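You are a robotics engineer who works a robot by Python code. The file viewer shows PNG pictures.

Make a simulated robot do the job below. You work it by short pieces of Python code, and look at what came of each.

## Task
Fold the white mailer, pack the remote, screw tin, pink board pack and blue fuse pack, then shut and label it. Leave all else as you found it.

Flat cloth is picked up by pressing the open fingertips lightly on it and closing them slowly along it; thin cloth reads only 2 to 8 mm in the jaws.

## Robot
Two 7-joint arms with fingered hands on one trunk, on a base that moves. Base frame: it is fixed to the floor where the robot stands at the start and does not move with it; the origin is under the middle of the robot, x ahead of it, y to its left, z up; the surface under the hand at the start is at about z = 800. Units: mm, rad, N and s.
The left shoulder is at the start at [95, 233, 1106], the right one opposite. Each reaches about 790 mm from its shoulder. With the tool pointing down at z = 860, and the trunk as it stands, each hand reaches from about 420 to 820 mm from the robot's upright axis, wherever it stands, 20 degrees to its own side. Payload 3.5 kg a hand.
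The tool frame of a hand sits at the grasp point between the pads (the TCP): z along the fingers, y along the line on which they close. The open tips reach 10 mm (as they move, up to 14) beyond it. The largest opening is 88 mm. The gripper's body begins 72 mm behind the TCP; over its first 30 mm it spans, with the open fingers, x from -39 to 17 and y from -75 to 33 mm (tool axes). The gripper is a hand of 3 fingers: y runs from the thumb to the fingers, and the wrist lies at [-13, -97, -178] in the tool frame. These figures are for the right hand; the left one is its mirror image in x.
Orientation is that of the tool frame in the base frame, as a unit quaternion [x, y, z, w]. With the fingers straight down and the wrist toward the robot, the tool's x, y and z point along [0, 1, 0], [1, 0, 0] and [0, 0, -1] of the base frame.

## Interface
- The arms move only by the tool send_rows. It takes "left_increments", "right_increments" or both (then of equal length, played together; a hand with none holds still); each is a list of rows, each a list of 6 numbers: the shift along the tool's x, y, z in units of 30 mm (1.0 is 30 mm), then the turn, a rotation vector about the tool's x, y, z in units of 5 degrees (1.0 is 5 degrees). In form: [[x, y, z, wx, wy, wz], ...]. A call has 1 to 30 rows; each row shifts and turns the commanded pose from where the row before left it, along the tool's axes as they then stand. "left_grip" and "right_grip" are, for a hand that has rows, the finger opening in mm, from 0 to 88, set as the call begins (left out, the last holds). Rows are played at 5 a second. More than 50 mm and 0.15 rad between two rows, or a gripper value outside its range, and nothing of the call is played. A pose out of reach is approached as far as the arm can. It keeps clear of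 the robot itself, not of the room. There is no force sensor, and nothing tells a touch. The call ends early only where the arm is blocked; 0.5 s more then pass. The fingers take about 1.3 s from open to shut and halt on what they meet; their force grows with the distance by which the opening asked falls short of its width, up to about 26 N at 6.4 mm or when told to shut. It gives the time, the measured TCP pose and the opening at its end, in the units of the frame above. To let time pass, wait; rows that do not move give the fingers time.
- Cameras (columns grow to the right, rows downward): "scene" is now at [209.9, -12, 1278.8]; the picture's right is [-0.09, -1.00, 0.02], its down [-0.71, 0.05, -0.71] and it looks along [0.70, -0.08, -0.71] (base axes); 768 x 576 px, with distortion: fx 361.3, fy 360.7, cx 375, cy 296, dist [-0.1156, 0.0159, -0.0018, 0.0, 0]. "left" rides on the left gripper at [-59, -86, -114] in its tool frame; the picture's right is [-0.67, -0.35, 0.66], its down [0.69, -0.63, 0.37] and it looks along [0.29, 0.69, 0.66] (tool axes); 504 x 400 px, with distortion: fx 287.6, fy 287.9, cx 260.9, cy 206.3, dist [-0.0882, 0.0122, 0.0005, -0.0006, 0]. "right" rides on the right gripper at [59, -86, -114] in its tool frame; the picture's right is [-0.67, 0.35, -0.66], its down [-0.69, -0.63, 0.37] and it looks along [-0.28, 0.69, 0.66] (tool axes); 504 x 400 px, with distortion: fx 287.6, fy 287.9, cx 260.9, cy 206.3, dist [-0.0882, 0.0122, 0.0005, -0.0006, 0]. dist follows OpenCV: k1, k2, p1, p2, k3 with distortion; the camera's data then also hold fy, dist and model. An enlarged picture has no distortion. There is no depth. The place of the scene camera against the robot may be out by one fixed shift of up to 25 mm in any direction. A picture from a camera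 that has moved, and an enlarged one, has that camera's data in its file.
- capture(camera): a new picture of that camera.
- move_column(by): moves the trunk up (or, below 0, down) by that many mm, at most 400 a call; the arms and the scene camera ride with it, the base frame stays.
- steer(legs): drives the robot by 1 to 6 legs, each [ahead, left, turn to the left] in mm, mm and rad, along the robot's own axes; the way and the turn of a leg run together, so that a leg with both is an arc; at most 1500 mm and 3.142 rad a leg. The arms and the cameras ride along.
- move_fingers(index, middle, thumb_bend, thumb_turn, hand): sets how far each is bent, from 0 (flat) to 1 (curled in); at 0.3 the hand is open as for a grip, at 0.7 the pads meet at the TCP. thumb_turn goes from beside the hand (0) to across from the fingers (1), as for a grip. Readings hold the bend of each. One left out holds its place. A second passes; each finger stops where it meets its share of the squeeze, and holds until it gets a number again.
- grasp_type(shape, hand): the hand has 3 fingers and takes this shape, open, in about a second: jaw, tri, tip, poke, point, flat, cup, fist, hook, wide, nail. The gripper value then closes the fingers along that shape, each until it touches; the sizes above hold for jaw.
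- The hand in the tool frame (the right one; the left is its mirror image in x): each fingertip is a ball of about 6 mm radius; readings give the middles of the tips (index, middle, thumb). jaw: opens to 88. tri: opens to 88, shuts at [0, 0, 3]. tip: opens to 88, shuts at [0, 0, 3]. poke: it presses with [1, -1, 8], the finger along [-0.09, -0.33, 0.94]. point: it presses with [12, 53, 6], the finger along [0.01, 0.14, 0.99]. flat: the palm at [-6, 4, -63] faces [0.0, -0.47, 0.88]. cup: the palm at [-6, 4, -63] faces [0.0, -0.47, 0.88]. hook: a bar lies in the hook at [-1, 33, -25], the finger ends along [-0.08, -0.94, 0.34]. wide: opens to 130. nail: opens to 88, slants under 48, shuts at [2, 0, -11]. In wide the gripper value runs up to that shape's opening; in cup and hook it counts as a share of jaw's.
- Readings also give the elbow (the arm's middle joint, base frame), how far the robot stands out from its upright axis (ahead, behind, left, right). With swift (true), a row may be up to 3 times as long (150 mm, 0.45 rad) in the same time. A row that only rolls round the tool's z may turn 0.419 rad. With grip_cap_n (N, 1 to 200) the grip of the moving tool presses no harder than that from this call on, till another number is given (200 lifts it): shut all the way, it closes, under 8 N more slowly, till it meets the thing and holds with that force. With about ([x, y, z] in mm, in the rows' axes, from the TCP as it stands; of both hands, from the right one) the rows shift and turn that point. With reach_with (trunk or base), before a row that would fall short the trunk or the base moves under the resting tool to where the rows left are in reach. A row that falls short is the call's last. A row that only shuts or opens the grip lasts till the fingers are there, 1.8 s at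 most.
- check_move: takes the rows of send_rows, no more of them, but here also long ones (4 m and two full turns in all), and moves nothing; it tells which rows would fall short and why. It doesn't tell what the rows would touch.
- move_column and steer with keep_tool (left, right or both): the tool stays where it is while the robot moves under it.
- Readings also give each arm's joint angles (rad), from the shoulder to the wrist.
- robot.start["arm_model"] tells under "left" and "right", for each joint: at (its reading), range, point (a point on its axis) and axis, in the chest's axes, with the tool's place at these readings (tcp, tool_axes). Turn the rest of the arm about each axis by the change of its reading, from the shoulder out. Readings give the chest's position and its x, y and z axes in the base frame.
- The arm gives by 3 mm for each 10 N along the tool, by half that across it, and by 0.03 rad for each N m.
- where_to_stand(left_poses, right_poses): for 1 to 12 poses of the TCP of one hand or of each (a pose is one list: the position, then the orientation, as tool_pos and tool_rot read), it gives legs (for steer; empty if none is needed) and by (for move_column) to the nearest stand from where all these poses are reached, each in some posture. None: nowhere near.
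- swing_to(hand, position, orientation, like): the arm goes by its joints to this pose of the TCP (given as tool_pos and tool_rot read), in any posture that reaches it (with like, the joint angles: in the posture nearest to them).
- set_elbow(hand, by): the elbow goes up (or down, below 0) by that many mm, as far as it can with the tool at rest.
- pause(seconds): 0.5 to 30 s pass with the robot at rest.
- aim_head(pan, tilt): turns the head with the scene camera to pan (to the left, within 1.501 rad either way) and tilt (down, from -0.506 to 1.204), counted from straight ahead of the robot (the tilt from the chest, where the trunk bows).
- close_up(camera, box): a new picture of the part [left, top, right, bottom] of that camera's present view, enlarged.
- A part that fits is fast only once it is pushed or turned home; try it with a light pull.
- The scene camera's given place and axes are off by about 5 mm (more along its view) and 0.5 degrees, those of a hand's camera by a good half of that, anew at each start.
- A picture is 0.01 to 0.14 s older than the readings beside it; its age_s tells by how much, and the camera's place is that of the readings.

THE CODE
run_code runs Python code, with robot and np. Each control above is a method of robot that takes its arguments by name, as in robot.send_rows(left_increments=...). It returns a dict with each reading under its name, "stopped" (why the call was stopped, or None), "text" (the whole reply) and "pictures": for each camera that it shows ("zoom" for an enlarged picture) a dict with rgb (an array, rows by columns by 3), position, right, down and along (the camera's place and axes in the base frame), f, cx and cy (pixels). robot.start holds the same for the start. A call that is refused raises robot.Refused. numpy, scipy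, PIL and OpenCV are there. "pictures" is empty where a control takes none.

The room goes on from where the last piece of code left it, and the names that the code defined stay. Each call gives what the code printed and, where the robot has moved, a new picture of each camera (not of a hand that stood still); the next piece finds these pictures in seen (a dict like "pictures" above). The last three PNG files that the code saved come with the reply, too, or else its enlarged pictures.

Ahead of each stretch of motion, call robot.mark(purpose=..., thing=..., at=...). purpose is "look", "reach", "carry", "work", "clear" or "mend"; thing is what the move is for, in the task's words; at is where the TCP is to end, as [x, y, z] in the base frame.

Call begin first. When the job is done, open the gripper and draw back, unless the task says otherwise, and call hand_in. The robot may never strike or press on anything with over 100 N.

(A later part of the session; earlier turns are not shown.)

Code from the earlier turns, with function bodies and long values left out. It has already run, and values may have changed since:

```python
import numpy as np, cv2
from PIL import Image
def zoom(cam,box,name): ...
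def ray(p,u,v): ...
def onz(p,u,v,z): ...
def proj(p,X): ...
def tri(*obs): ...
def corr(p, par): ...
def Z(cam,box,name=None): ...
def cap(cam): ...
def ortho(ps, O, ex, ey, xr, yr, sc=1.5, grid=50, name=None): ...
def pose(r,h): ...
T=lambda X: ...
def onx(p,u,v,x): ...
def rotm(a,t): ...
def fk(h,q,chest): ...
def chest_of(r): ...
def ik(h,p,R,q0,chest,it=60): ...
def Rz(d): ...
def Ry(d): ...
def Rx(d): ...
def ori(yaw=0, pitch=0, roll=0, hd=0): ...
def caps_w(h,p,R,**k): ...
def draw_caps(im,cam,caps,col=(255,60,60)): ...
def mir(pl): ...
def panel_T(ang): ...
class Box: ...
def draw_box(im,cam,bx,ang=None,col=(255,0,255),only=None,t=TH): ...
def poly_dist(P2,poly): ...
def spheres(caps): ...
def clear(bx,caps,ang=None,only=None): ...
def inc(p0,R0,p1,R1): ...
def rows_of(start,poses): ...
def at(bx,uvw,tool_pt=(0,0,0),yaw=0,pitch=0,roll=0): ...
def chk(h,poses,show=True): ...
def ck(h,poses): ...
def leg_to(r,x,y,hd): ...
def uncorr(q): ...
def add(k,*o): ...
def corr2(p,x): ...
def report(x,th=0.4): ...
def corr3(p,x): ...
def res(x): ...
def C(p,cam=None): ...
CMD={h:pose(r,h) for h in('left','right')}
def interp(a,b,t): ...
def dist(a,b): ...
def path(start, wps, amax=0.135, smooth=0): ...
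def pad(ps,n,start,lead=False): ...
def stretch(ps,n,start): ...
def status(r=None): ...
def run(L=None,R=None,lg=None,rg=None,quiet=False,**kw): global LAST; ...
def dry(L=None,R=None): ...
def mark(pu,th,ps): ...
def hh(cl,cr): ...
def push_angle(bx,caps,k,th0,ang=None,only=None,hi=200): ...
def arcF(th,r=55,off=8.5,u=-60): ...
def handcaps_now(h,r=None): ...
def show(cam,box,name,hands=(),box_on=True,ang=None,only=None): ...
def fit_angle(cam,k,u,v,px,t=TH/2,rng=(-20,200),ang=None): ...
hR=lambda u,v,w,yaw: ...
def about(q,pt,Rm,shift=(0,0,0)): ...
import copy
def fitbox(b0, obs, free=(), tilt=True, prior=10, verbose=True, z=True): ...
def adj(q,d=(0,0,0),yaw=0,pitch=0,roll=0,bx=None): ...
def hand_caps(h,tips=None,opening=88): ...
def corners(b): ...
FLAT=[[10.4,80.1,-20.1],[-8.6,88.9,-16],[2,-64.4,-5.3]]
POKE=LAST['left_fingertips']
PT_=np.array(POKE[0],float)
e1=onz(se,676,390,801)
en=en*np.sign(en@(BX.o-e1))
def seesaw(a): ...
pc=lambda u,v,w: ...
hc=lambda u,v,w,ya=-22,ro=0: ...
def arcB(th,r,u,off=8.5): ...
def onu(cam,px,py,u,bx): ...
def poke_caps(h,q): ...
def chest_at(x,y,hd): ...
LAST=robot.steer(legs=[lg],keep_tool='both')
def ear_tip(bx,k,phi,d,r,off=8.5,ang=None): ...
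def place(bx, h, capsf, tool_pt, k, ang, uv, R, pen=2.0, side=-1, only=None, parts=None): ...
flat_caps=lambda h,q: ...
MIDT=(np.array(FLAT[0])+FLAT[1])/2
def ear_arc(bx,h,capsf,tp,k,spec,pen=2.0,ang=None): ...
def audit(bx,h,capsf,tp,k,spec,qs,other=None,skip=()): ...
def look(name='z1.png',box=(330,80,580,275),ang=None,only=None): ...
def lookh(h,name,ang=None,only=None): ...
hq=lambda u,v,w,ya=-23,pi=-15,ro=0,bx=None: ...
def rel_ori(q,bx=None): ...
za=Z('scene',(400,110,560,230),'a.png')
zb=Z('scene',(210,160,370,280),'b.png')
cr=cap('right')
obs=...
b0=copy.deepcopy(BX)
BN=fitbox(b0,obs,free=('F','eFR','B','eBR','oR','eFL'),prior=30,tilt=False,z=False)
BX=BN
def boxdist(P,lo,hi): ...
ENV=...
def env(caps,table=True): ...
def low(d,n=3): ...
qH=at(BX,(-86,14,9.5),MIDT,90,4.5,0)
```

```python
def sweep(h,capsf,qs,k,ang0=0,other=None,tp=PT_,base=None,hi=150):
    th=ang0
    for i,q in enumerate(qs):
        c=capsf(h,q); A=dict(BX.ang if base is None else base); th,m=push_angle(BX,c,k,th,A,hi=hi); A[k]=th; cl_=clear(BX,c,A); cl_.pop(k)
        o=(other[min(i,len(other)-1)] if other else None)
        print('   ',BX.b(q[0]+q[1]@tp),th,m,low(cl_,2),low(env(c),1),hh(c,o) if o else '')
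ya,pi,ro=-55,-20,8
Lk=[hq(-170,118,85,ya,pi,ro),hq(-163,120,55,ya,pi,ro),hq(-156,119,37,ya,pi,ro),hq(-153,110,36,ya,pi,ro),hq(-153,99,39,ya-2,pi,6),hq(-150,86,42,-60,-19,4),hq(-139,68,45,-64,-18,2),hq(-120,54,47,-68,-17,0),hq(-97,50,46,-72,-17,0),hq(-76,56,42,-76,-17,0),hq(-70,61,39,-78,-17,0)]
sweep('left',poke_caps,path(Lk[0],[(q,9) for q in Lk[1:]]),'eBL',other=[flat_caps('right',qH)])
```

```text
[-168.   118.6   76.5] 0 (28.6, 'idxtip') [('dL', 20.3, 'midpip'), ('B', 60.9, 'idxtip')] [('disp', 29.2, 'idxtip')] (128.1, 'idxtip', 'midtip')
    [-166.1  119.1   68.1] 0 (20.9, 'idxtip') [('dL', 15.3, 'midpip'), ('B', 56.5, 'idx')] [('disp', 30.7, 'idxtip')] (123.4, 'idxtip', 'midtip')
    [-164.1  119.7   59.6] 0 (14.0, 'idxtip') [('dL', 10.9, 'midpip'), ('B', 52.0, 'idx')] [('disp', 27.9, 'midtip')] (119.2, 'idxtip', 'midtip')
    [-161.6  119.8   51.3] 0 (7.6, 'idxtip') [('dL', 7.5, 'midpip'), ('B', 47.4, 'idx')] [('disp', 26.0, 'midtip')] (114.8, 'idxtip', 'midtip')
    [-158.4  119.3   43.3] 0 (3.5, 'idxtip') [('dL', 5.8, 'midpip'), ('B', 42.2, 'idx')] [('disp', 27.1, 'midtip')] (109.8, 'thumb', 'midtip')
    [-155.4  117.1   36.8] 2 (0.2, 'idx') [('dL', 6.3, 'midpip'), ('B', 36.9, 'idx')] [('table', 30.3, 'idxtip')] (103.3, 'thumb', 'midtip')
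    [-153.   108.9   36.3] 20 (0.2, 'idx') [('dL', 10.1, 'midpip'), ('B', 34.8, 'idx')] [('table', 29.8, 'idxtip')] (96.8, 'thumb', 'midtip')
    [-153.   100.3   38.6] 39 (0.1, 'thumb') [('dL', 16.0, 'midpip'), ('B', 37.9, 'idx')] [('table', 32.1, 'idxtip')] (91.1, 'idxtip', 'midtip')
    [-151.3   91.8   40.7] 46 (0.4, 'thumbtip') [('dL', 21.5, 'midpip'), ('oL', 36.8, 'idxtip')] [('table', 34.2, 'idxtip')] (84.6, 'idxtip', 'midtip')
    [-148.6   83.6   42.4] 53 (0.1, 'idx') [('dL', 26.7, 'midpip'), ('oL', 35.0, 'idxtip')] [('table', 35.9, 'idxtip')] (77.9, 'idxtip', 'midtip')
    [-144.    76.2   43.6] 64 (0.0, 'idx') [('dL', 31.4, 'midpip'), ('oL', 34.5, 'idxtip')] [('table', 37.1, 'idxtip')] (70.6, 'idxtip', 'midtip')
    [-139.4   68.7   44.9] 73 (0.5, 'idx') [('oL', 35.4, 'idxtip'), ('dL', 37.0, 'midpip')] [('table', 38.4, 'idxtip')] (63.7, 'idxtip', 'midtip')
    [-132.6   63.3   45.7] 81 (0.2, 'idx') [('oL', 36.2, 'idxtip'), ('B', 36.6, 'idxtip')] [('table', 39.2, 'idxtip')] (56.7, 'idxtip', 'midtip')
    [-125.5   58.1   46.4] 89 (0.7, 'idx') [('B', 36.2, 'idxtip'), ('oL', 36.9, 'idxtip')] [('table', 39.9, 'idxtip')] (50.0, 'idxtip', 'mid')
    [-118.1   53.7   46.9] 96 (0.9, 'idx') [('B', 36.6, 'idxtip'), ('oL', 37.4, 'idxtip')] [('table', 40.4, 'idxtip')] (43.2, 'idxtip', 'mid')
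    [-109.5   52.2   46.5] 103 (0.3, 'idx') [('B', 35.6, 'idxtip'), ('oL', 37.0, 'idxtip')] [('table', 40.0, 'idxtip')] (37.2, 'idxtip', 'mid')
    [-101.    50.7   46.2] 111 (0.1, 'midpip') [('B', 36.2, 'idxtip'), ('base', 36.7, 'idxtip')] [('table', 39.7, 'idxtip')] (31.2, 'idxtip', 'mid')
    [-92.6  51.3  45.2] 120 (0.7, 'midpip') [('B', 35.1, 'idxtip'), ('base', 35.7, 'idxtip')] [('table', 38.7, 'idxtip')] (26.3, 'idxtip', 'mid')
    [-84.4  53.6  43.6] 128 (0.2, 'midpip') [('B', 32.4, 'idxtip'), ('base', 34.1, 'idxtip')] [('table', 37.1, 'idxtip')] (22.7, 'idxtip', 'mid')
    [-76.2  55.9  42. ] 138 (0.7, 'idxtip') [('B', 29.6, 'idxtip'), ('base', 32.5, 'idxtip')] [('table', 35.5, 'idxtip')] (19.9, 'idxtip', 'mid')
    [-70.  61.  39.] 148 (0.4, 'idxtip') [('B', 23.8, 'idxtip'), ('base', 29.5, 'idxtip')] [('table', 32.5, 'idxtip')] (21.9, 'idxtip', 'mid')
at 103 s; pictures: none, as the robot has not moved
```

```python
A=dict(BX.ang); A['F']=68
spR=[(118,45,23,101,9),(100,45,27,97,8),(82,45,30,94,8),(64,45,33,92,7)]
qR=ear_arc(BX,'right',flat_caps,np.array(MIDT),'eFR',spR,pen=1.0,ang=A)
Rrel=path(CMD['right'],[(q,13) for q in qR],smooth=0)
rq=lambda u,v,w,ya=90,pi=4.3,ro=0,bx=None: at(bx or BX,(u,v,w),MIDT,ya,pi,ro)
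Rgo=path(qR[-1],[(rq(142,-25,85,91,6),24),(rq(100,0,104),30),(rq(-60,10,88),38),(rq(-86,14,26),26),(rq(-86,14,5.5),8)],smooth=1)
n0=len(Rrel)
ya,pi,ro=-55,-20,8
Lgo=path(CMD['left'],[(hq(72,24,40,-78,-16,-4),18),(hq(-20,40,85,-70,-17,0),40),(hq(-150,85,100,-58,-19,6),40),(hq(-170,116,85,ya,pi,ro),24),(hq(-163,120,55,ya,pi,ro),14)],smooth=1)
Lall=[CMD['left']]*(n0-1)+Lgo; Rall=Rrel+Rgo; n=max(len(Lall),len(Rall)); print(len(Lall),len(Rall))
Lall=pad(Lall,n,CMD['left']); Rall=pad(Rall,n,CMD['right'])
for i,(a_,b_) in enumerate(zip(Lall,Rall)):
    cl_=poke_caps('left',a_); cr_=flat_caps('right',b_)
    print(i,BX.b(a_[0]+a_[1]@PT_),low(clear(BX,cl_,A),1),low(env(cl_,False),1),'|',BX.b(b_[0]+b_[1]@MIDT),low(clear(BX,cr_,A),1),hh(cl_,cr_)[0])
dry(Lall,Rall)
```

```text
19 21
0 [85.2 25.8  1.5] [('base', -6.5, 'idxtip')] [('disp', 143.9, 'wrist')] | [ 80.5 -33.8  34.5] [('eFR', 4.5, 'idx')] 27.1
1 [85.2 25.8  1.5] [('base', -6.5, 'idxtip')] [('disp', 143.9, 'wrist')] | [ 89.4 -37.1  38.3] [('eFR', 0.3, 'idx')] 33.1
2 [85.2 25.8  1.5] [('base', -6.5, 'idxtip')] [('disp', 143.9, 'wrist')] | [ 99.4 -37.6  41.4] [('eFR', -4.1, 'idx')] 36.7
3 [85.2 25.8  1.5] [('base', -6.5, 'idxtip')] [('disp', 143.9, 'wrist')] | [109.7 -37.8  44. ] [('eFR', -7.0, 'idx')] 41.9
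4 [85.2 25.8  1.5] [('base', -6.5, 'idxtip')] [('disp', 143.9, 'wrist')] | [119.7 -40.5  45. ] [('eFR', -7.0, 'mid')] 49.7
5 [85.2 25.8  1.5] [('base', -6.5, 'idxtip')] [('disp', 143.9, 'wrist')] | [129.  -44.9  45.2] [('eFR', -6.0, 'midtip')] 57.2
6 [79.8 25.  17.4] [('base', 7.9, 'idxtip')] [('disp', 149.0, 'wrist')] | [137.7 -50.7  44.9] [('eFR', 4.2, 'midtip')] 68.4
7 [70.3 25.2 33.4] [('base', 23.9, 'idxtip')] [('disp', 153.2, 'wrist')] | [139.8 -38.2  64.4] [('eFR', 0.2, 'midtip')] 65.5
8 [49.8 28.  49.4] [('base', 39.9, 'idxtip')] [('disp', 153.8, 'wrist')] | [136.  -25.4  81.8] [('eFR', 11.6, 'idxtip')] 71.8
9 [19.5 33.1 65.7] [('base', 56.2, 'idxtip')] [('disp', 149.0, 'wrist')] | [119.6 -12.4  94.3] [('eFR', 21.1, 'idxtip')] 80.5
10 [-14.1  40.2  79.5] [('B', 66.3, 'idxtip')] [('label', 143.4, 'wrist')] | [ 93.3  -2.3 100.5] [('eFR', 40.5, 'idxtip')] 87.1
11 [-48.7  50.2  87.7] [('B', 64.4, 'idxtip')] [('label', 133.0, 'wrist')] | [ 61.    2.4 100.1] [('eBR', 63.1, 'mid')] 92.6
12 [-83.9  62.2  92.4] [('B', 58.6, 'idxtip')] [('label', 122.3, 'wrist')] | [25.9  4.6 96.6] [('eFR', 57.4, 'thumb')] 98.8
13 [-118.5   74.6   96. ] [('dL', 51.8, 'idxtip')] [('disp', 96.6, 'idxtip')] | [-9.1  6.8 93.1] [('eFR', 38.6, 'thumbtip')] 105.2
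14 [-146.3   88.5   96.1] [('dL', 43.5, 'idxtip')] [('disp', 67.1, 'idxtip')] | [-40.6   8.9  87. ] [('eBR', 36.3, 'thumbtip')] 109.6
15 [-161.5  103.4   90. ] [('dL', 33.4, 'idxtip')] [('disp', 44.9, 'idxtip')] | [-62.2  10.7  73.7] [('eBR', 40.6, 'thumbtip')] 114.0
16 [-166.7  114.1   79.7] [('dL', 24.9, 'idx')] [('disp', 32.7, 'idxtip')] | [-74.4  12.2  53.6] [('base', 41.7, 'midtip')] 117.2
17 [-166.   118.3   67.7] [('dL', 15.7, 'midpip')] [('disp', 31.1, 'idxtip')] | [-82.   13.4  34.2] [('base', 22.3, 'midtip')] 116.4
18 [-163.  120.   55.] [('dL', 8.9, 'midpip')] [('disp', 26.2, 'midtip')] | [-85.4  13.9  21.3] [('base', 9.4, 'midtip')] 113.4
19 [-163.  120.   55.] [('dL', 8.9, 'midpip')] [('disp', 26.2, 'midtip')] | [-86.   14.   12.9] [('base', 1.1, 'midtip')] 115.8
20 [-163.  120.   55.] [('dL', 8.9, 'midpip')] [('disp', 26.2, 'midtip')] | [-86.   14.    5.5] [('base', -6.4, 'midtip')] 118.5
21 rows; ['every row is in reach']
at 103 s; pictures: scene
```

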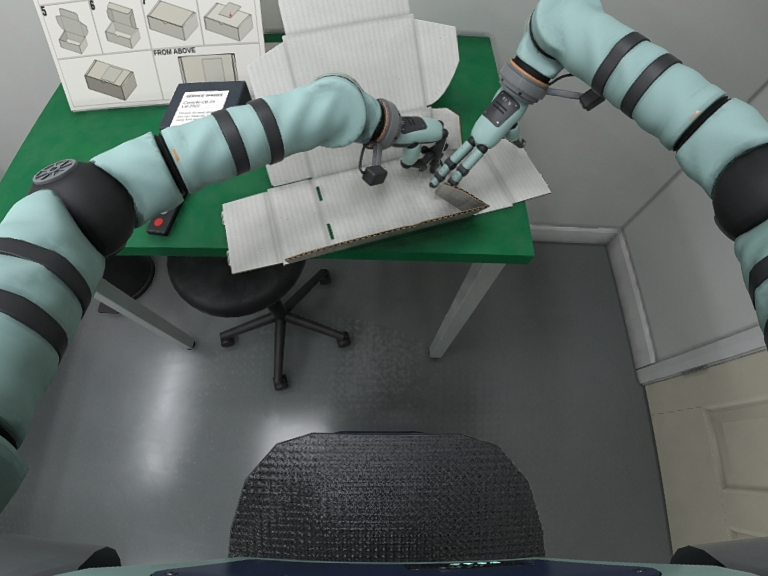

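```python
R1=Rrel+path(qR[-1],[(rq(149,-48,58,91,6),18),(rq(146,-26,88,90,5),26)],smooth=0)
L1=[CMD['left']]*(len(R1)-2)+path(CMD['left'],[(hq(72,24,34,-78,-16,-4),18)])
print(len(R1),len(L1))
mark('clear','white mailer',R1[-1])
run(L=L1,R=R1)
look('a.png',(200,60,580,300)); lookh('right','b.png'); lookh('left','c.png')
```

```text
10 10
left uvw [67.8 23.4 42. ] err [-0.1 -1.4  5.7] rot(deg) [ 0.3 -0.1  0.1] open 0.0 [0.71, 0.92, 1.0, 1.0] tips [[-2.6, -2.1, 1.5], [7.2, -2.6, -39.3], [-5.1, -2.9, -35.1]]
right uvw [229.9 -25.9  77.3] err [-1.9 -0.8 -0.1] rot(deg) [0.1 0.1 0.4] open 132.7 [0.0, 0.0, 0.01, 0.95] tips [[9.8, 80.9, -20.4], [-9.1, 89.2, -15.9], [2.3, -66.2, -5.8]]
t 105.1 stopped None chest [3.3, -523.8, 1093.5]
at 105 s; pictures: scene, right, left, a.png, b.png, c.png
```

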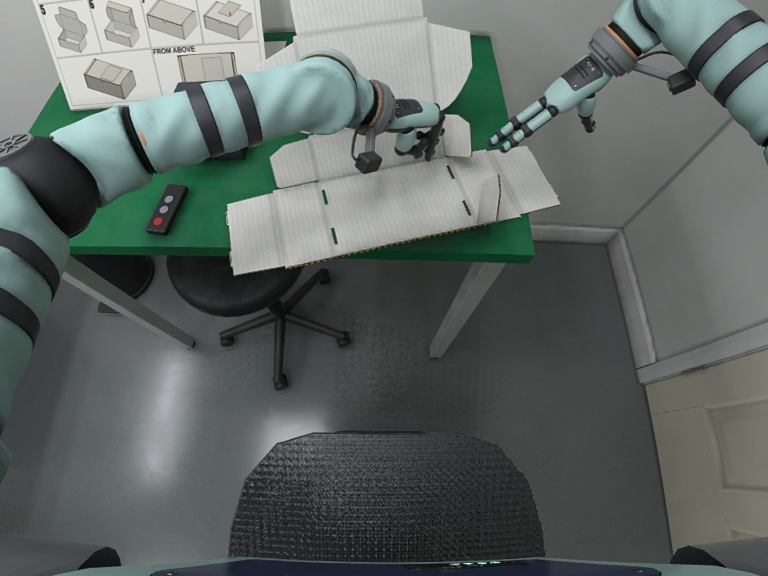

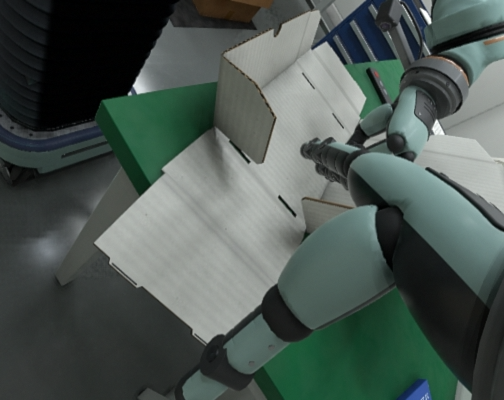

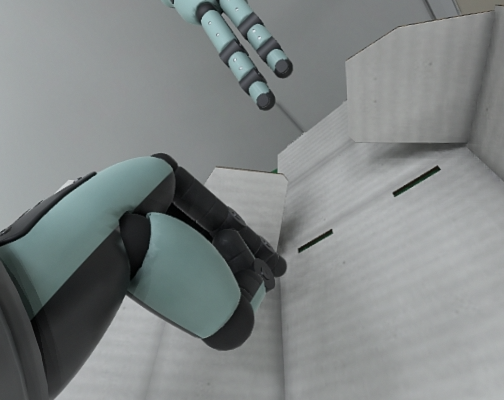

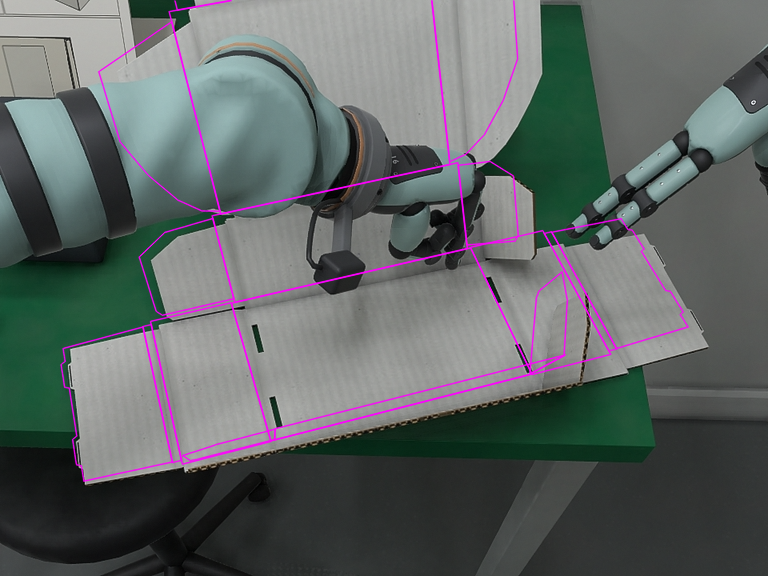

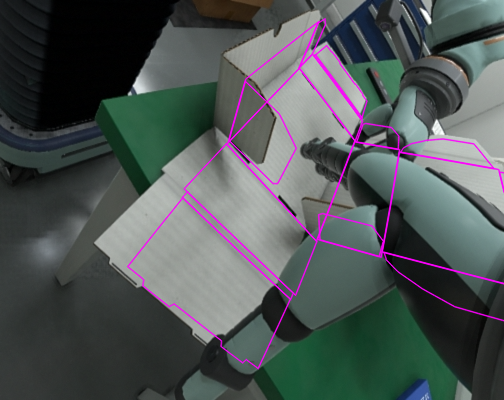

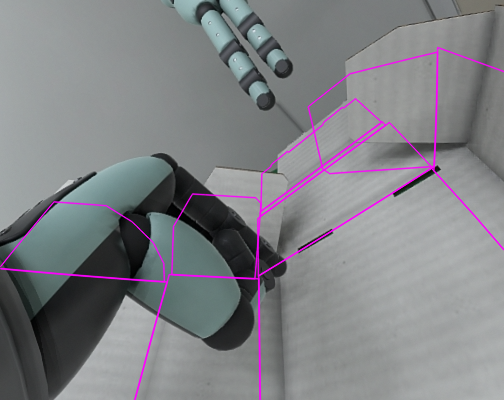

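```python
for h in ('left','right'): CMD[h]=pose(LAST,h)
za=Z('scene',(410,105,570,225),'a.png'); zb=Z('scene',(215,160,375,280),'b.png'); cr=cap('right'); cl=cap('left'); Image.fromarray(cl['rgb']).resize((1008,800),Image.LANCZOS).save('c.png')
```

```text
at 105 s; pictures: a.png, b.png, c.png
```

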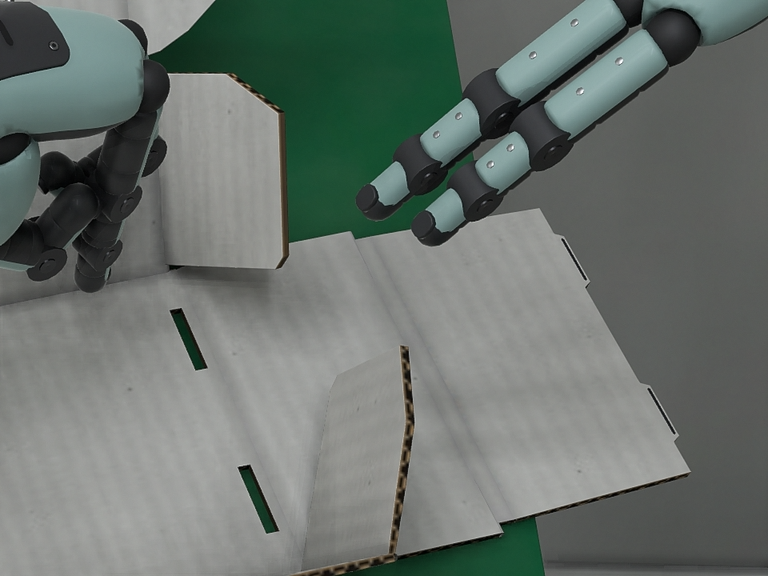

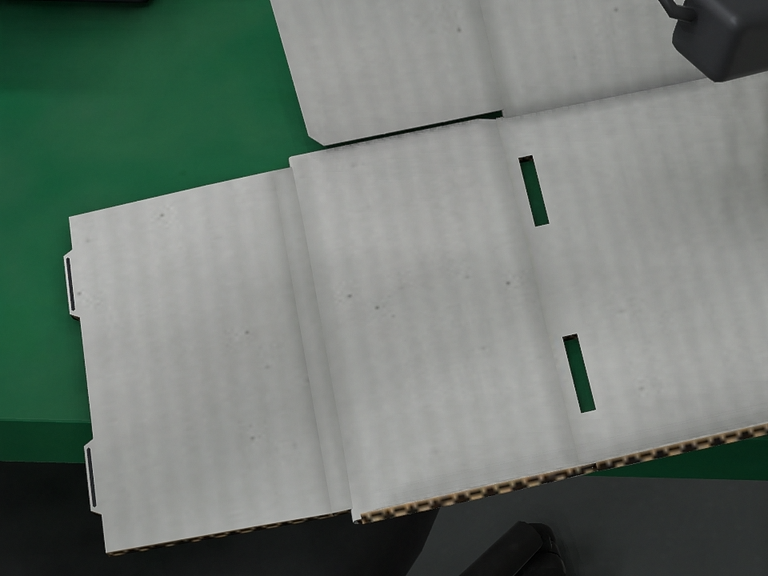

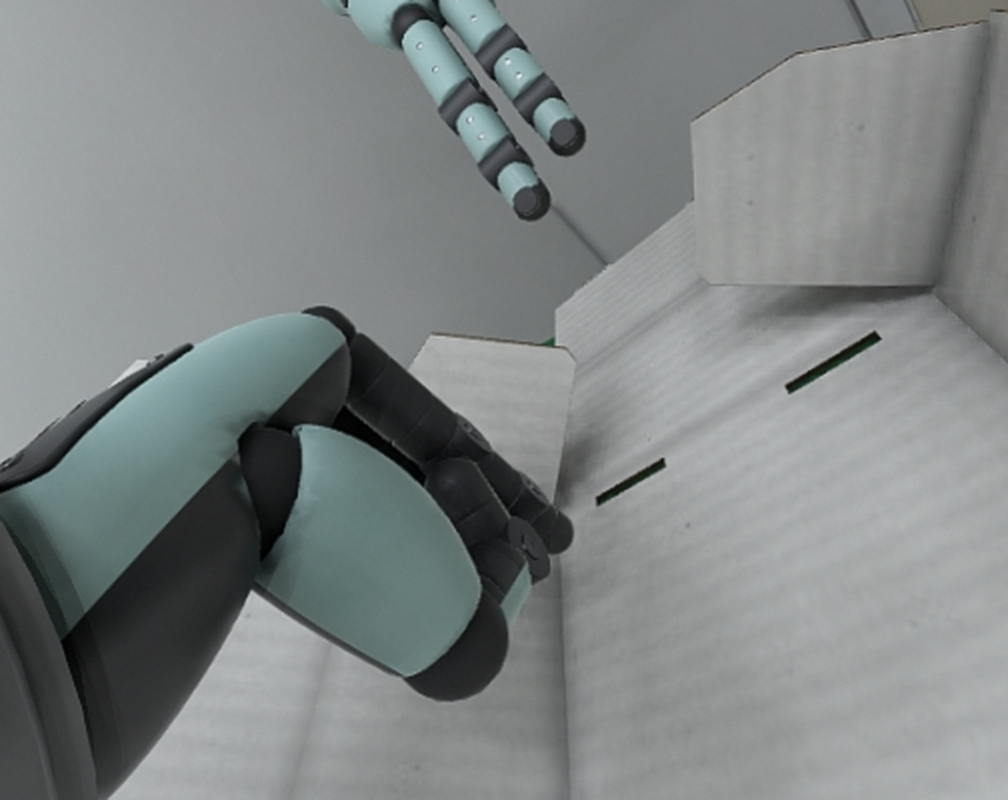

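```python
obs=[(za,'iR',251.6,-63.3,3,689,471),(za,'iR',251.6,63.3,3,541,208),(za,'oR',178.8,-70.3,3,502,533),(za,'oR',178.8,70.3,3,351,232),(za,'eBR',170.3,120.5,3,278,112),(za,'F',105,-138,1.5,394,556),(za,'eFR',170.3,-120.5,1.5,405,347),
(za,'base',102,51,3,176,309),(za,'base',102,22.3,3,201,369),(za,'base',102,-22.3,3,244,466),(za,'base',102,-51,3,273,532),
(zb,'iL',-251.6,63.3,3,69,217),(zb,'iL',-251.6,-63.3,3,106,552),(zb,'oL',-178.8,70.3,3,289,157),(zb,'base',-102,51,3,525,156),(zb,'base',-102,22.3,3,542,225),(zb,'base',-102,-22.3,3,569,335),(zb,'base',-102,-51,3,588,411),
(cl,'base',102,-22.3,3,788/2,389/2),(cl,'base',102,-51,3,879/2,335/2),(cl,'base',102,22.3,3,664/2,461/2),(cl,'base',102,51,3,597/2,501/2),(cl,'F',105,-138,3,992/2,12/2),(cl,'eFR',170.3,-120.5,3,692/2,122/2),(cl,'eBR',170.3,120.5,3,432/2,335/2)]
b0=copy.deepcopy(BX); b0.ang['F']=60
BN=fitbox(b0,obs,free=('F','eFR','B','eBR'),prior=30,tilt=False,z=False)
BN2=fitbox(b0,obs,free=('F','eFR','B','eBR'),prior=30)
BX=BN
look('a.png',(200,20,580,300)); lookh('right','b.png')
for nm,p_ in (('LF',(-251,-63)),('LB',(-251,63)),('FL',(-108,-70)),('RF',(251,-63))): print(nm,BX.w(*p_,0),(BX.w(*p_,0)-e1)@en)
```

```text
o [ 500.3 -546.7  801. ] rel [  5.6 -15.    0. ] hd 13.8 tilt [0. 0. 0.] {'F': 57.1, 'eBR': 71.8, 'B': 49.6, 'lid': 1.0, 'dR': 22.0, 'eBL': 0.0, 'eFR': 69.7, 'oR': 0.0, 'eFL': 0.0}
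res [1.6 2.  0.2 0.8 0.9 5.  3.1 1.  0.7 1.  1.1 1.5 1.  0.5 0.6 0.3 0.5 0.2 3.7 4.7 2.3 2.4 4.8 0.1 1. ]
o [ 499.4 -546.4  802.5] rel [  5.  -15.8   1.5] hd 13.8 tilt [-0.2 -0.1 -0. ] {'F': 57.9, 'eBR': 72.2, 'B': 49.9, 'lid': 1.0, 'dR': 22.0, 'eBL': 0.0, 'eFR': 69.5, 'oR': 0.0, 'eFL': 0.0}
res [1.  1.3 0.5 0.5 0.5 3.4 1.8 0.7 0.4 0.7 0.8 0.6 0.2 0.4 0.3 0.3 0.3 0.4 3.7 4.4 2.7 2.9 3.6 1.5 1.5]
LF [ 379.3 -318.   801. ] -46.775323483714025
LB [ 501.6 -288.   801. ] 73.9842877182346
FL [ 406.6 -458.6  801. ] -12.672528339598248
RF [ 499.  -805.5  801. ] 96.49358939336773
at 105 s; pictures: a.png, b.png
```

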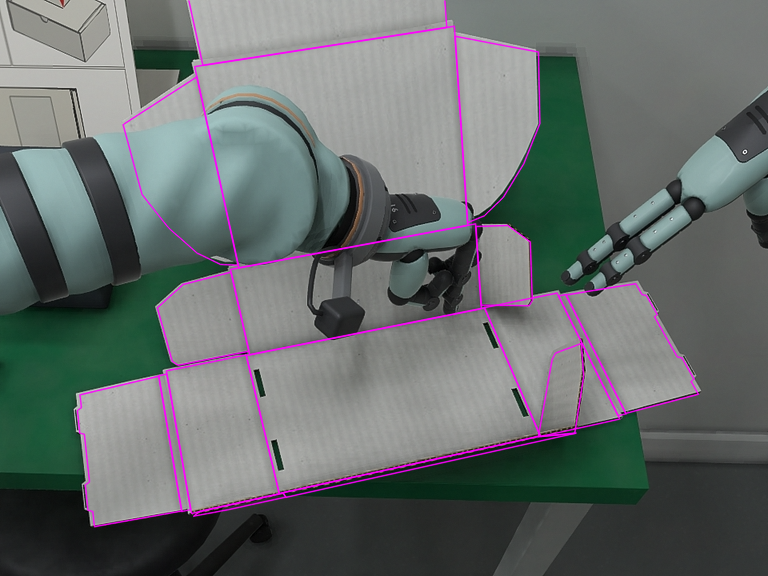

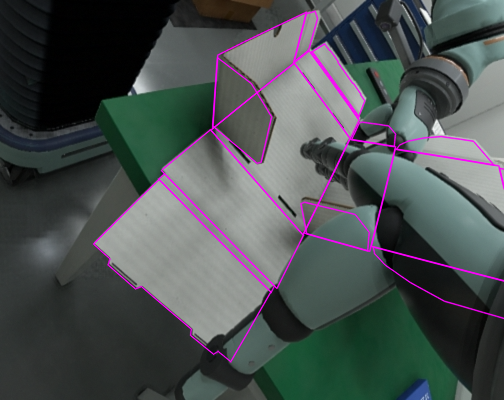

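```python
BX.ang.update(F=57,B=50,eBR=72,eFR=70)
Rgo=path(CMD['right'],[(rq(100,4,102),30),(rq(-60,12,86),40),(rq(-86,14,26),28),(rq(-86,14,6),8)],smooth=1)
ya,pi,ro=-55,-20,8
Lgo=path(CMD['left'],[(hq(-20,45,82,-70,-17,0),36),(hq(-150,85,98,-58,-19,6),40),(hq(-170,114,85,ya,pi,ro),22),(hq(-163,118,57,ya,pi,ro),10)],smooth=1)
n=max(len(Lgo),len(Rgo)); print(len(Lgo),len(Rgo)); Lall=pad(Lgo,n,CMD['left']); Rall=pad(Rgo,n,CMD['right'])
for i,(a_,b_) in enumerate(zip(Lall,Rall)):
    cl_=poke_caps('left',a_); cr_=flat_caps('right',b_)
    print(i,BX.b(a_[0]+a_[1]@PT_),low(clear(BX,cl_),1),low(env(cl_,False),1),'|',BX.b(b_[0]+b_[1]@MIDT),low(clear(BX,cr_),1),hh(cl_,cr_)[0])
dry(Lall,Rall)
```

```text
11 11
0 [33.6 42.  55.2] [('base', 45.7, 'idxtip')] [('disp', 155.0, 'wrist')] | [111.3  -0.2  95.8] [('eFR', 36.4, 'idxtip')] 58.9
1 [ 2.1 44.4 70. ] [('B', 55.6, 'idxtip')] [('disp', 149.4, 'wrist')] | [79.7  4.3 98.5] [('eBR', 51.3, 'mid')] 58.1
2 [-31.3  49.9  81.3] [('B', 58.7, 'idxtip')] [('label', 141.7, 'wrist')] | [44.   6.8 96.4] [('eBR', 66.3, 'mid')] 60.2
3 [-67.2  59.5  87.8] [('B', 55.5, 'idxtip')] [('label', 131.0, 'wrist')] | [ 7.   8.7 92.7] [('eBR', 46.8, 'thumbtip')] 65.7
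4 [-104.1   70.9   92.3] [('B', 49.7, 'idxtip')] [('disp', 119.2, 'midtip')] | [-28.8  10.5  88. ] [('eBR', 32.4, 'thumbtip')] 73.7
5 [-136.2   83.2   94.6] [('dL', 42.2, 'idxtip')] [('disp', 90.2, 'idxtip')] | [-56.6  11.9  77.3] [('eBR', 37.1, 'thumbtip')] 86.4
6 [-157.1   97.8   91.6] [('dL', 33.8, 'idxtip')] [('disp', 64.7, 'idxtip')] | [-72.4  13.   57.5] [('eBR', 43.2, 'thumbtip')] 103.2
7 [-166.6  110.2   84.5] [('dL', 26.3, 'idx')] [('disp', 48.6, 'idxtip')] | [-80.9  13.6  36.4] [('base', 24.5, 'midtip')] 116.5
8 [-167.7  115.3   75.6] [('dL', 18.4, 'midpip')] [('disp', 44.4, 'idxtip')] | [-85.2  13.9  22.2] [('base', 10.3, 'midtip')] 120.0
9 [-165.3  116.7   66.3] [('dL', 12.7, 'midpip')] [('disp', 43.3, 'midtip')] | [-86.   14.   13.5] [('base', 1.6, 'midtip')] 118.8
10 [-163.  118.   57.] [('dL', 8.1, 'midpip')] [('disp', 40.0, 'midtip')] | [-86.  14.   6.] [('base', -5.9, 'midtip')] 117.7
11 rows; ['every row is in reach']
at 105 s; pictures: scene
```

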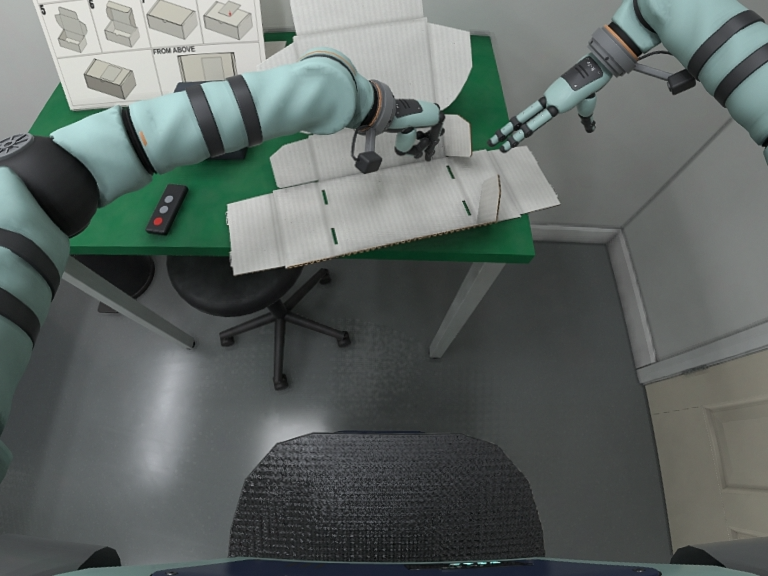

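```python
mark('reach','white mailer',Lgo[-1])
run(L=Lall,R=Rall)
look('a.png',(220,60,520,285)); lookh('right','b.png'); lookh('left','c.png')
```

```text
left uvw [-166.7  118.    59.2] err [ 0.2  1.6 -0.1] rot(deg) [-0.2 -0.3 -0.6] open 0.0 [0.71, 0.92, 1.0, 1.0] tips [[-2.2, -0.9, 2.2], [7.2, -2.6, -39.3], [-5.1, -2.9, -35.1]]
right uvw [ 0.9 18.  -3. ] err [1.3 3.1 2.7] rot(deg) [ 0.  -0.3 -0.3] open 130.9 [0.0, 0.0, 0.09, 0.95] tips [[9.8, 80.9, -20.4], [-9.8, 90.6, -16.2], [2.2, -64.4, -4.8]]
t 108.5 stopped None chest [2.0, -523.0, 1094.4]
at 109 s; pictures: scene, right, left, a.png, b.png, c.png
```

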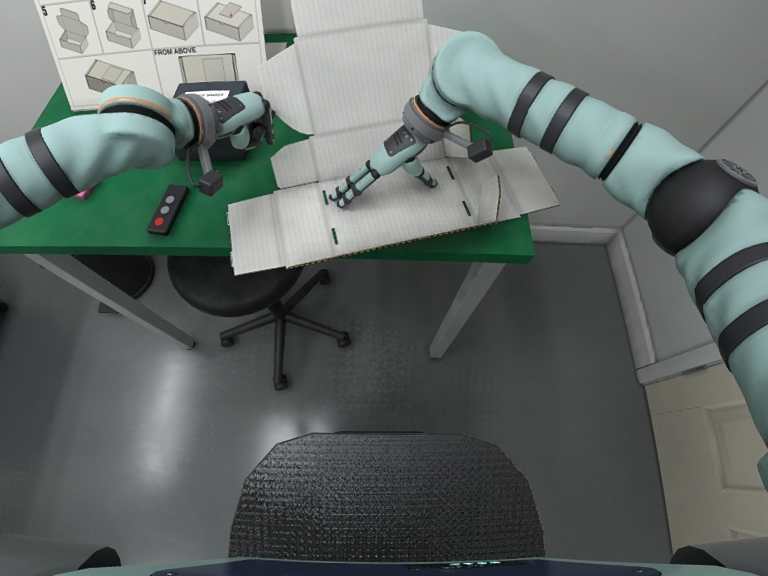

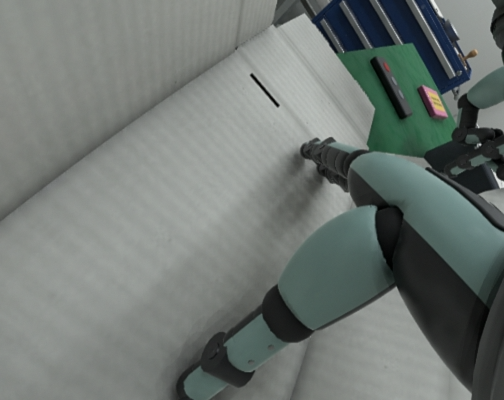

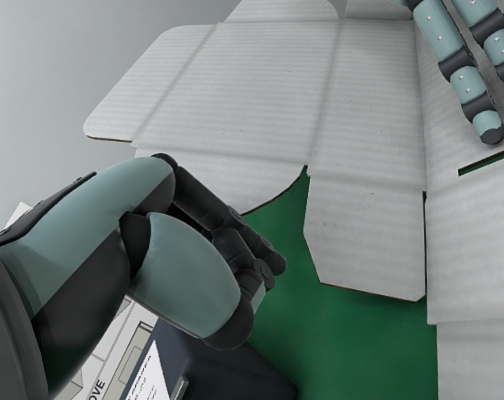

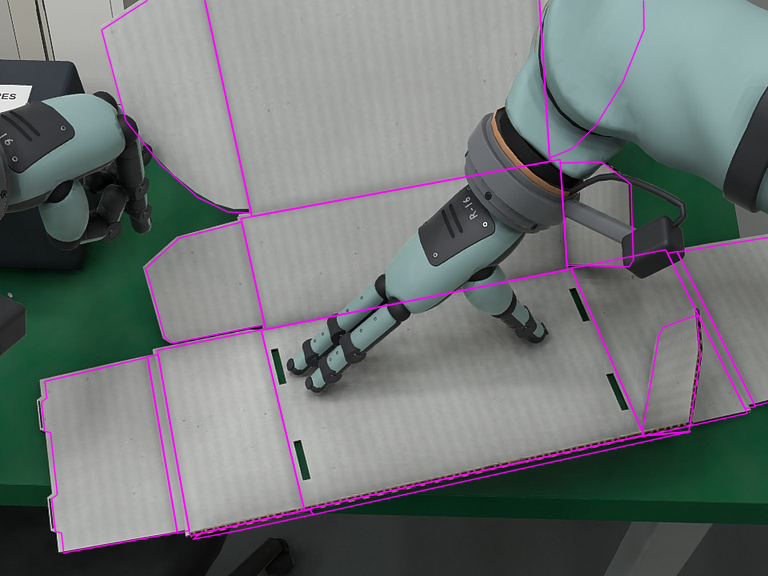

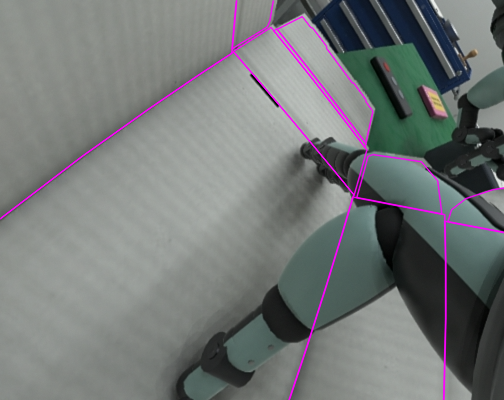

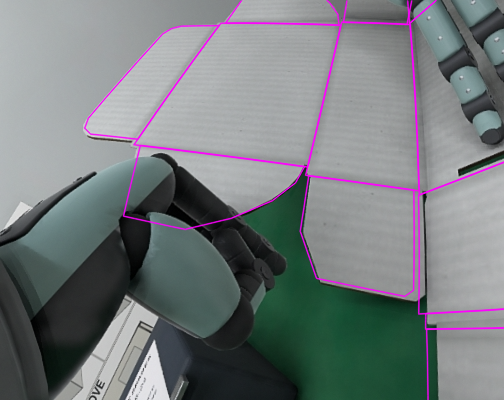

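```python
ya,pi,ro=-55,-20,8
Lk=[hq(-157,116,39,ya,pi,ro),hq(-153,107,37,ya,pi,ro),hq(-153,97,42,ya-2,pi,6),hq(-150,84,45,-60,-19,4),hq(-139,66,46,-64,-18,2),hq(-120,52,46,-68,-17,0),hq(-97,48,45,-72,-17,0),hq(-77,53,41,-76,-17,0),hq(-72,57,39,-78,-17,0)]
Lp=path(CMD['left'],[(q,12) for q in Lk])
sweep('left',poke_caps,Lp,'eBL',other=[handcaps_now('right')]); dry(L=Lp)
mark('work','white mailer',Lp[-1])
run(L=Lp,R=[adj(CMD['right'],(0,0,-2.5))])
A={**BX.ang,'eBL':138}
look('a.png',(220,60,520,285),A); lookh('right','b.png',A); lookh('left','c.png',A)
```

```text
[-159.4  116.8   46.2] 0 (2.9, 'idxtip') [('dL', 6.2, 'midpip'), ('B', 43.5, 'idx')] [('table', 39.7, 'idxtip')] (106.1, 'idxtip', 'midtip')
    [-155.5  112.6   38.2] 7 (0.2, 'idx') [('dL', 7.7, 'midpip'), ('B', 36.9, 'idx')] [('table', 31.7, 'idxtip')] (98.1, 'idxtip', 'midtip')
    [-153.   102.3   39.4] 27 (0.5, 'idx') [('dL', 12.8, 'midpip'), ('B', 36.4, 'idx')] [('table', 32.9, 'idxtip')] (89.3, 'idxtip', 'midtip')
    [-151.7   91.5   43.3] 40 (0.1, 'idx') [('dL', 20.2, 'midpip'), ('oL', 38.9, 'idxtip')] [('table', 36.8, 'idxtip')] (82.5, 'idxtip', 'midtip')
    [-148.    80.7   45.2] 54 (0.4, 'idx') [('dL', 27.2, 'midpip'), ('oL', 36.9, 'idxtip')] [('table', 38.7, 'idxtip')] (74.0, 'idxtip', 'midtip')
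    [-141.9   70.8   45.7] 67 (0.2, 'idx') [('dL', 33.6, 'midpip'), ('oL', 36.2, 'idxtip')] [('table', 39.2, 'idxtip')] (64.6, 'idxtip', 'midtip')
    [-134.2   62.4   46. ] 79 (0.3, 'idx') [('oL', 36.5, 'idxtip'), ('B', 37.5, 'idxtip')] [('table', 39.5, 'idxtip')] (55.3, 'idxtip', 'midtip')
    [-124.9   55.6   46. ] 89 (0.1, 'idx') [('B', 36.5, 'idxtip'), ('oL', 36.5, 'idxtip')] [('table', 39.5, 'idxtip')] (46.3, 'idxtip', 'midtip')
    [-114.6   51.1   45.8] 99 (0.6, 'idx') [('B', 36.1, 'idxtip'), ('oL', 36.3, 'idxtip')] [('table', 39.3, 'idxtip')] (37.5, 'idxtip', 'mid')
    [-103.3   49.1   45.3] 109 (0.0, 'midpip') [('base', 35.8, 'idxtip'), ('oL', 36.0, 'idxtip')] [('table', 38.8, 'idxtip')] (29.6, 'idxtip', 'mid')
    [-92.2  49.2  44. ] 121 (0.8, 'midpip') [('base', 34.5, 'idxtip'), ('B', 35.3, 'idxtip')] [('table', 37.5, 'idxtip')] (22.4, 'idxtip', 'mid')
    [-81.4  51.9  41.9] 132 (0.8, 'midpip') [('B', 31.8, 'idxtip'), ('base', 32.4, 'idxtip')] [('table', 35.4, 'idxtip')] (16.8, 'idxtip', 'mid')
    [-72.  57.  39.] 144 (0.2, 'idxtip') [('B', 26.1, 'idxtip'), ('base', 29.5, 'idxtip')] [('table', 32.5, 'idxtip')] (15.3, 'idxtip', 'mid')
13 rows; ['every row is in reach']
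left uvw [-86.9  59.2  47.5] err [-10.8   1.7   6.2] rot(deg) [ 0.2 -1.5 -0.1] open 0.0 [0.74, 0.95, 1.0, 1.0] tips [[-2.5, -8.3, -1.2], [8.3, -4.3, -41.9], [-4.9, -5.5, -34.0]]
right uvw [ 3.6 18.6 -2.8] err [4.  3.7 5.4] rot(deg) [ 0.2  0.8 -1.6] open 131.0 [0.02, 0.02, 0.01, 0.96] tips [[11.4, 79.0, -20.8], [-8.5, 86.6, -14.0], [0.4, -66.5, -6.2]]
t 111.6 stopped None chest [-1.3, -518.9, 1095.1]
at 112 s; pictures: scene, right, left, a.png, b.png, c.png
```

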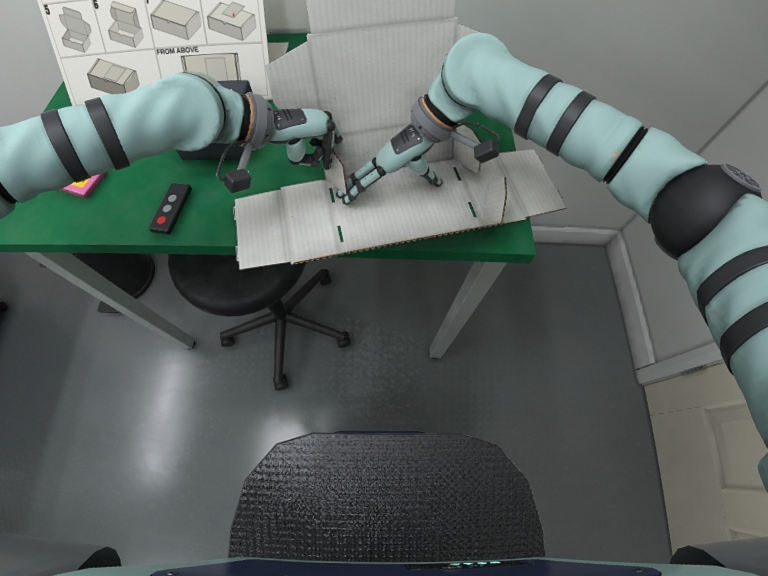

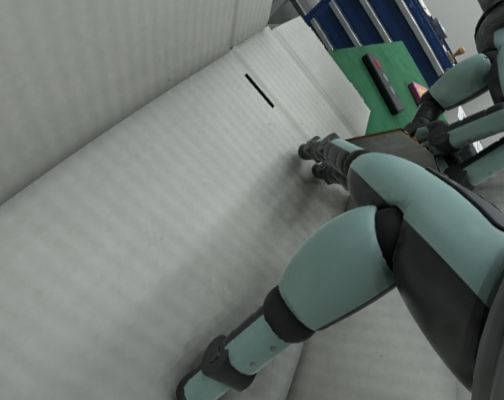

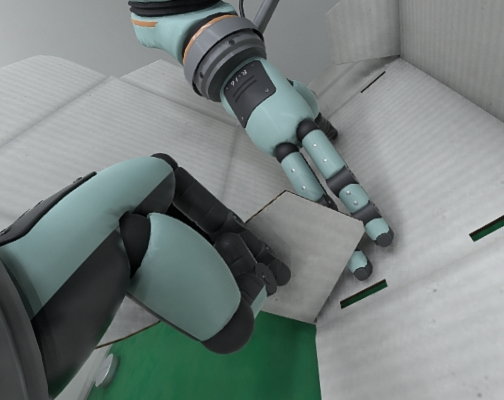

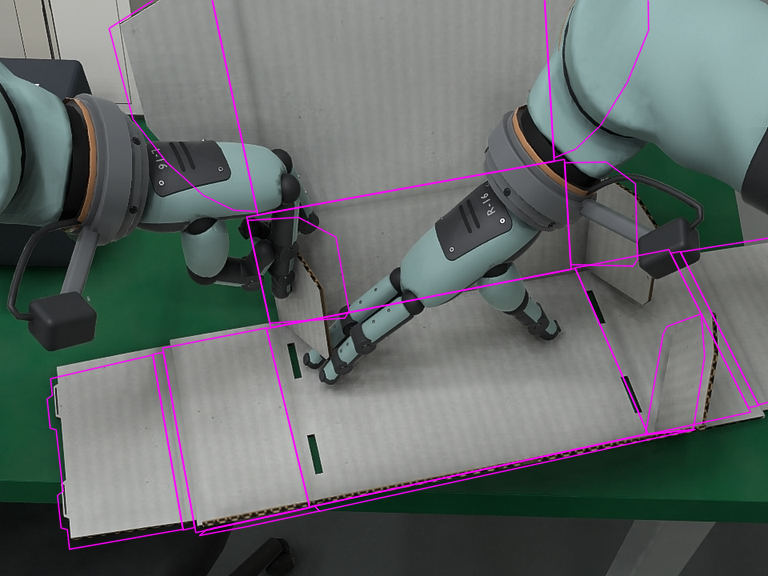

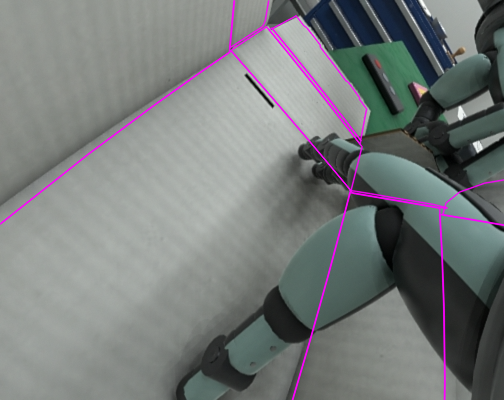

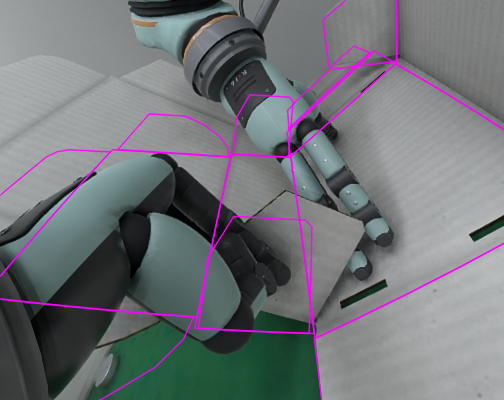

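```python
za=Z('scene',(290,100,410,190),'a.png'); zb=Z('scene',(400,110,560,230),'b.png'); cl=cap('left'); Image.fromarray(cl['rgb']).resize((1008,800),Image.LANCZOS).save('c.png'); print(LAST['text'][:600])
```

```text
time: 111.6
left_tool_pos: [537.1, -448.2, 848.5]
left_tool_rot: [0.962, 0.22, 0.035, 0.157]
left_opening: 0.0
left_shape: poke
left_bend: [0.74, 0.95, 1.0, 1.0]
left_fingertips: [[-2.5, -8.3, -1.2], [8.3, -4.3, -41.9], [-4.9, -5.5, -34.0]]
left_joint angles: [1.323, 1.037, -1.271, 1.679, 1.899, -0.49, -0.3]
left_elbow: [296.5, -104.3, 1054.0]
right_tool_pos: [519.2, -545.8, 798.2]
right_tool_rot: [-0.106, 0.994, -0.03, 0.005]
right_opening: 131.0
right_shape: fingers
right_bend: [0.02, 0.02, 0.01, 0.96]
right_fingertips: [[11.4, 79.0, -20.8], [-8.5, 86.6, -14.0], [0.4, -66.5, -6.2]]
right_joi
at 112 s; pictures: a.png, b.png, c.png
```

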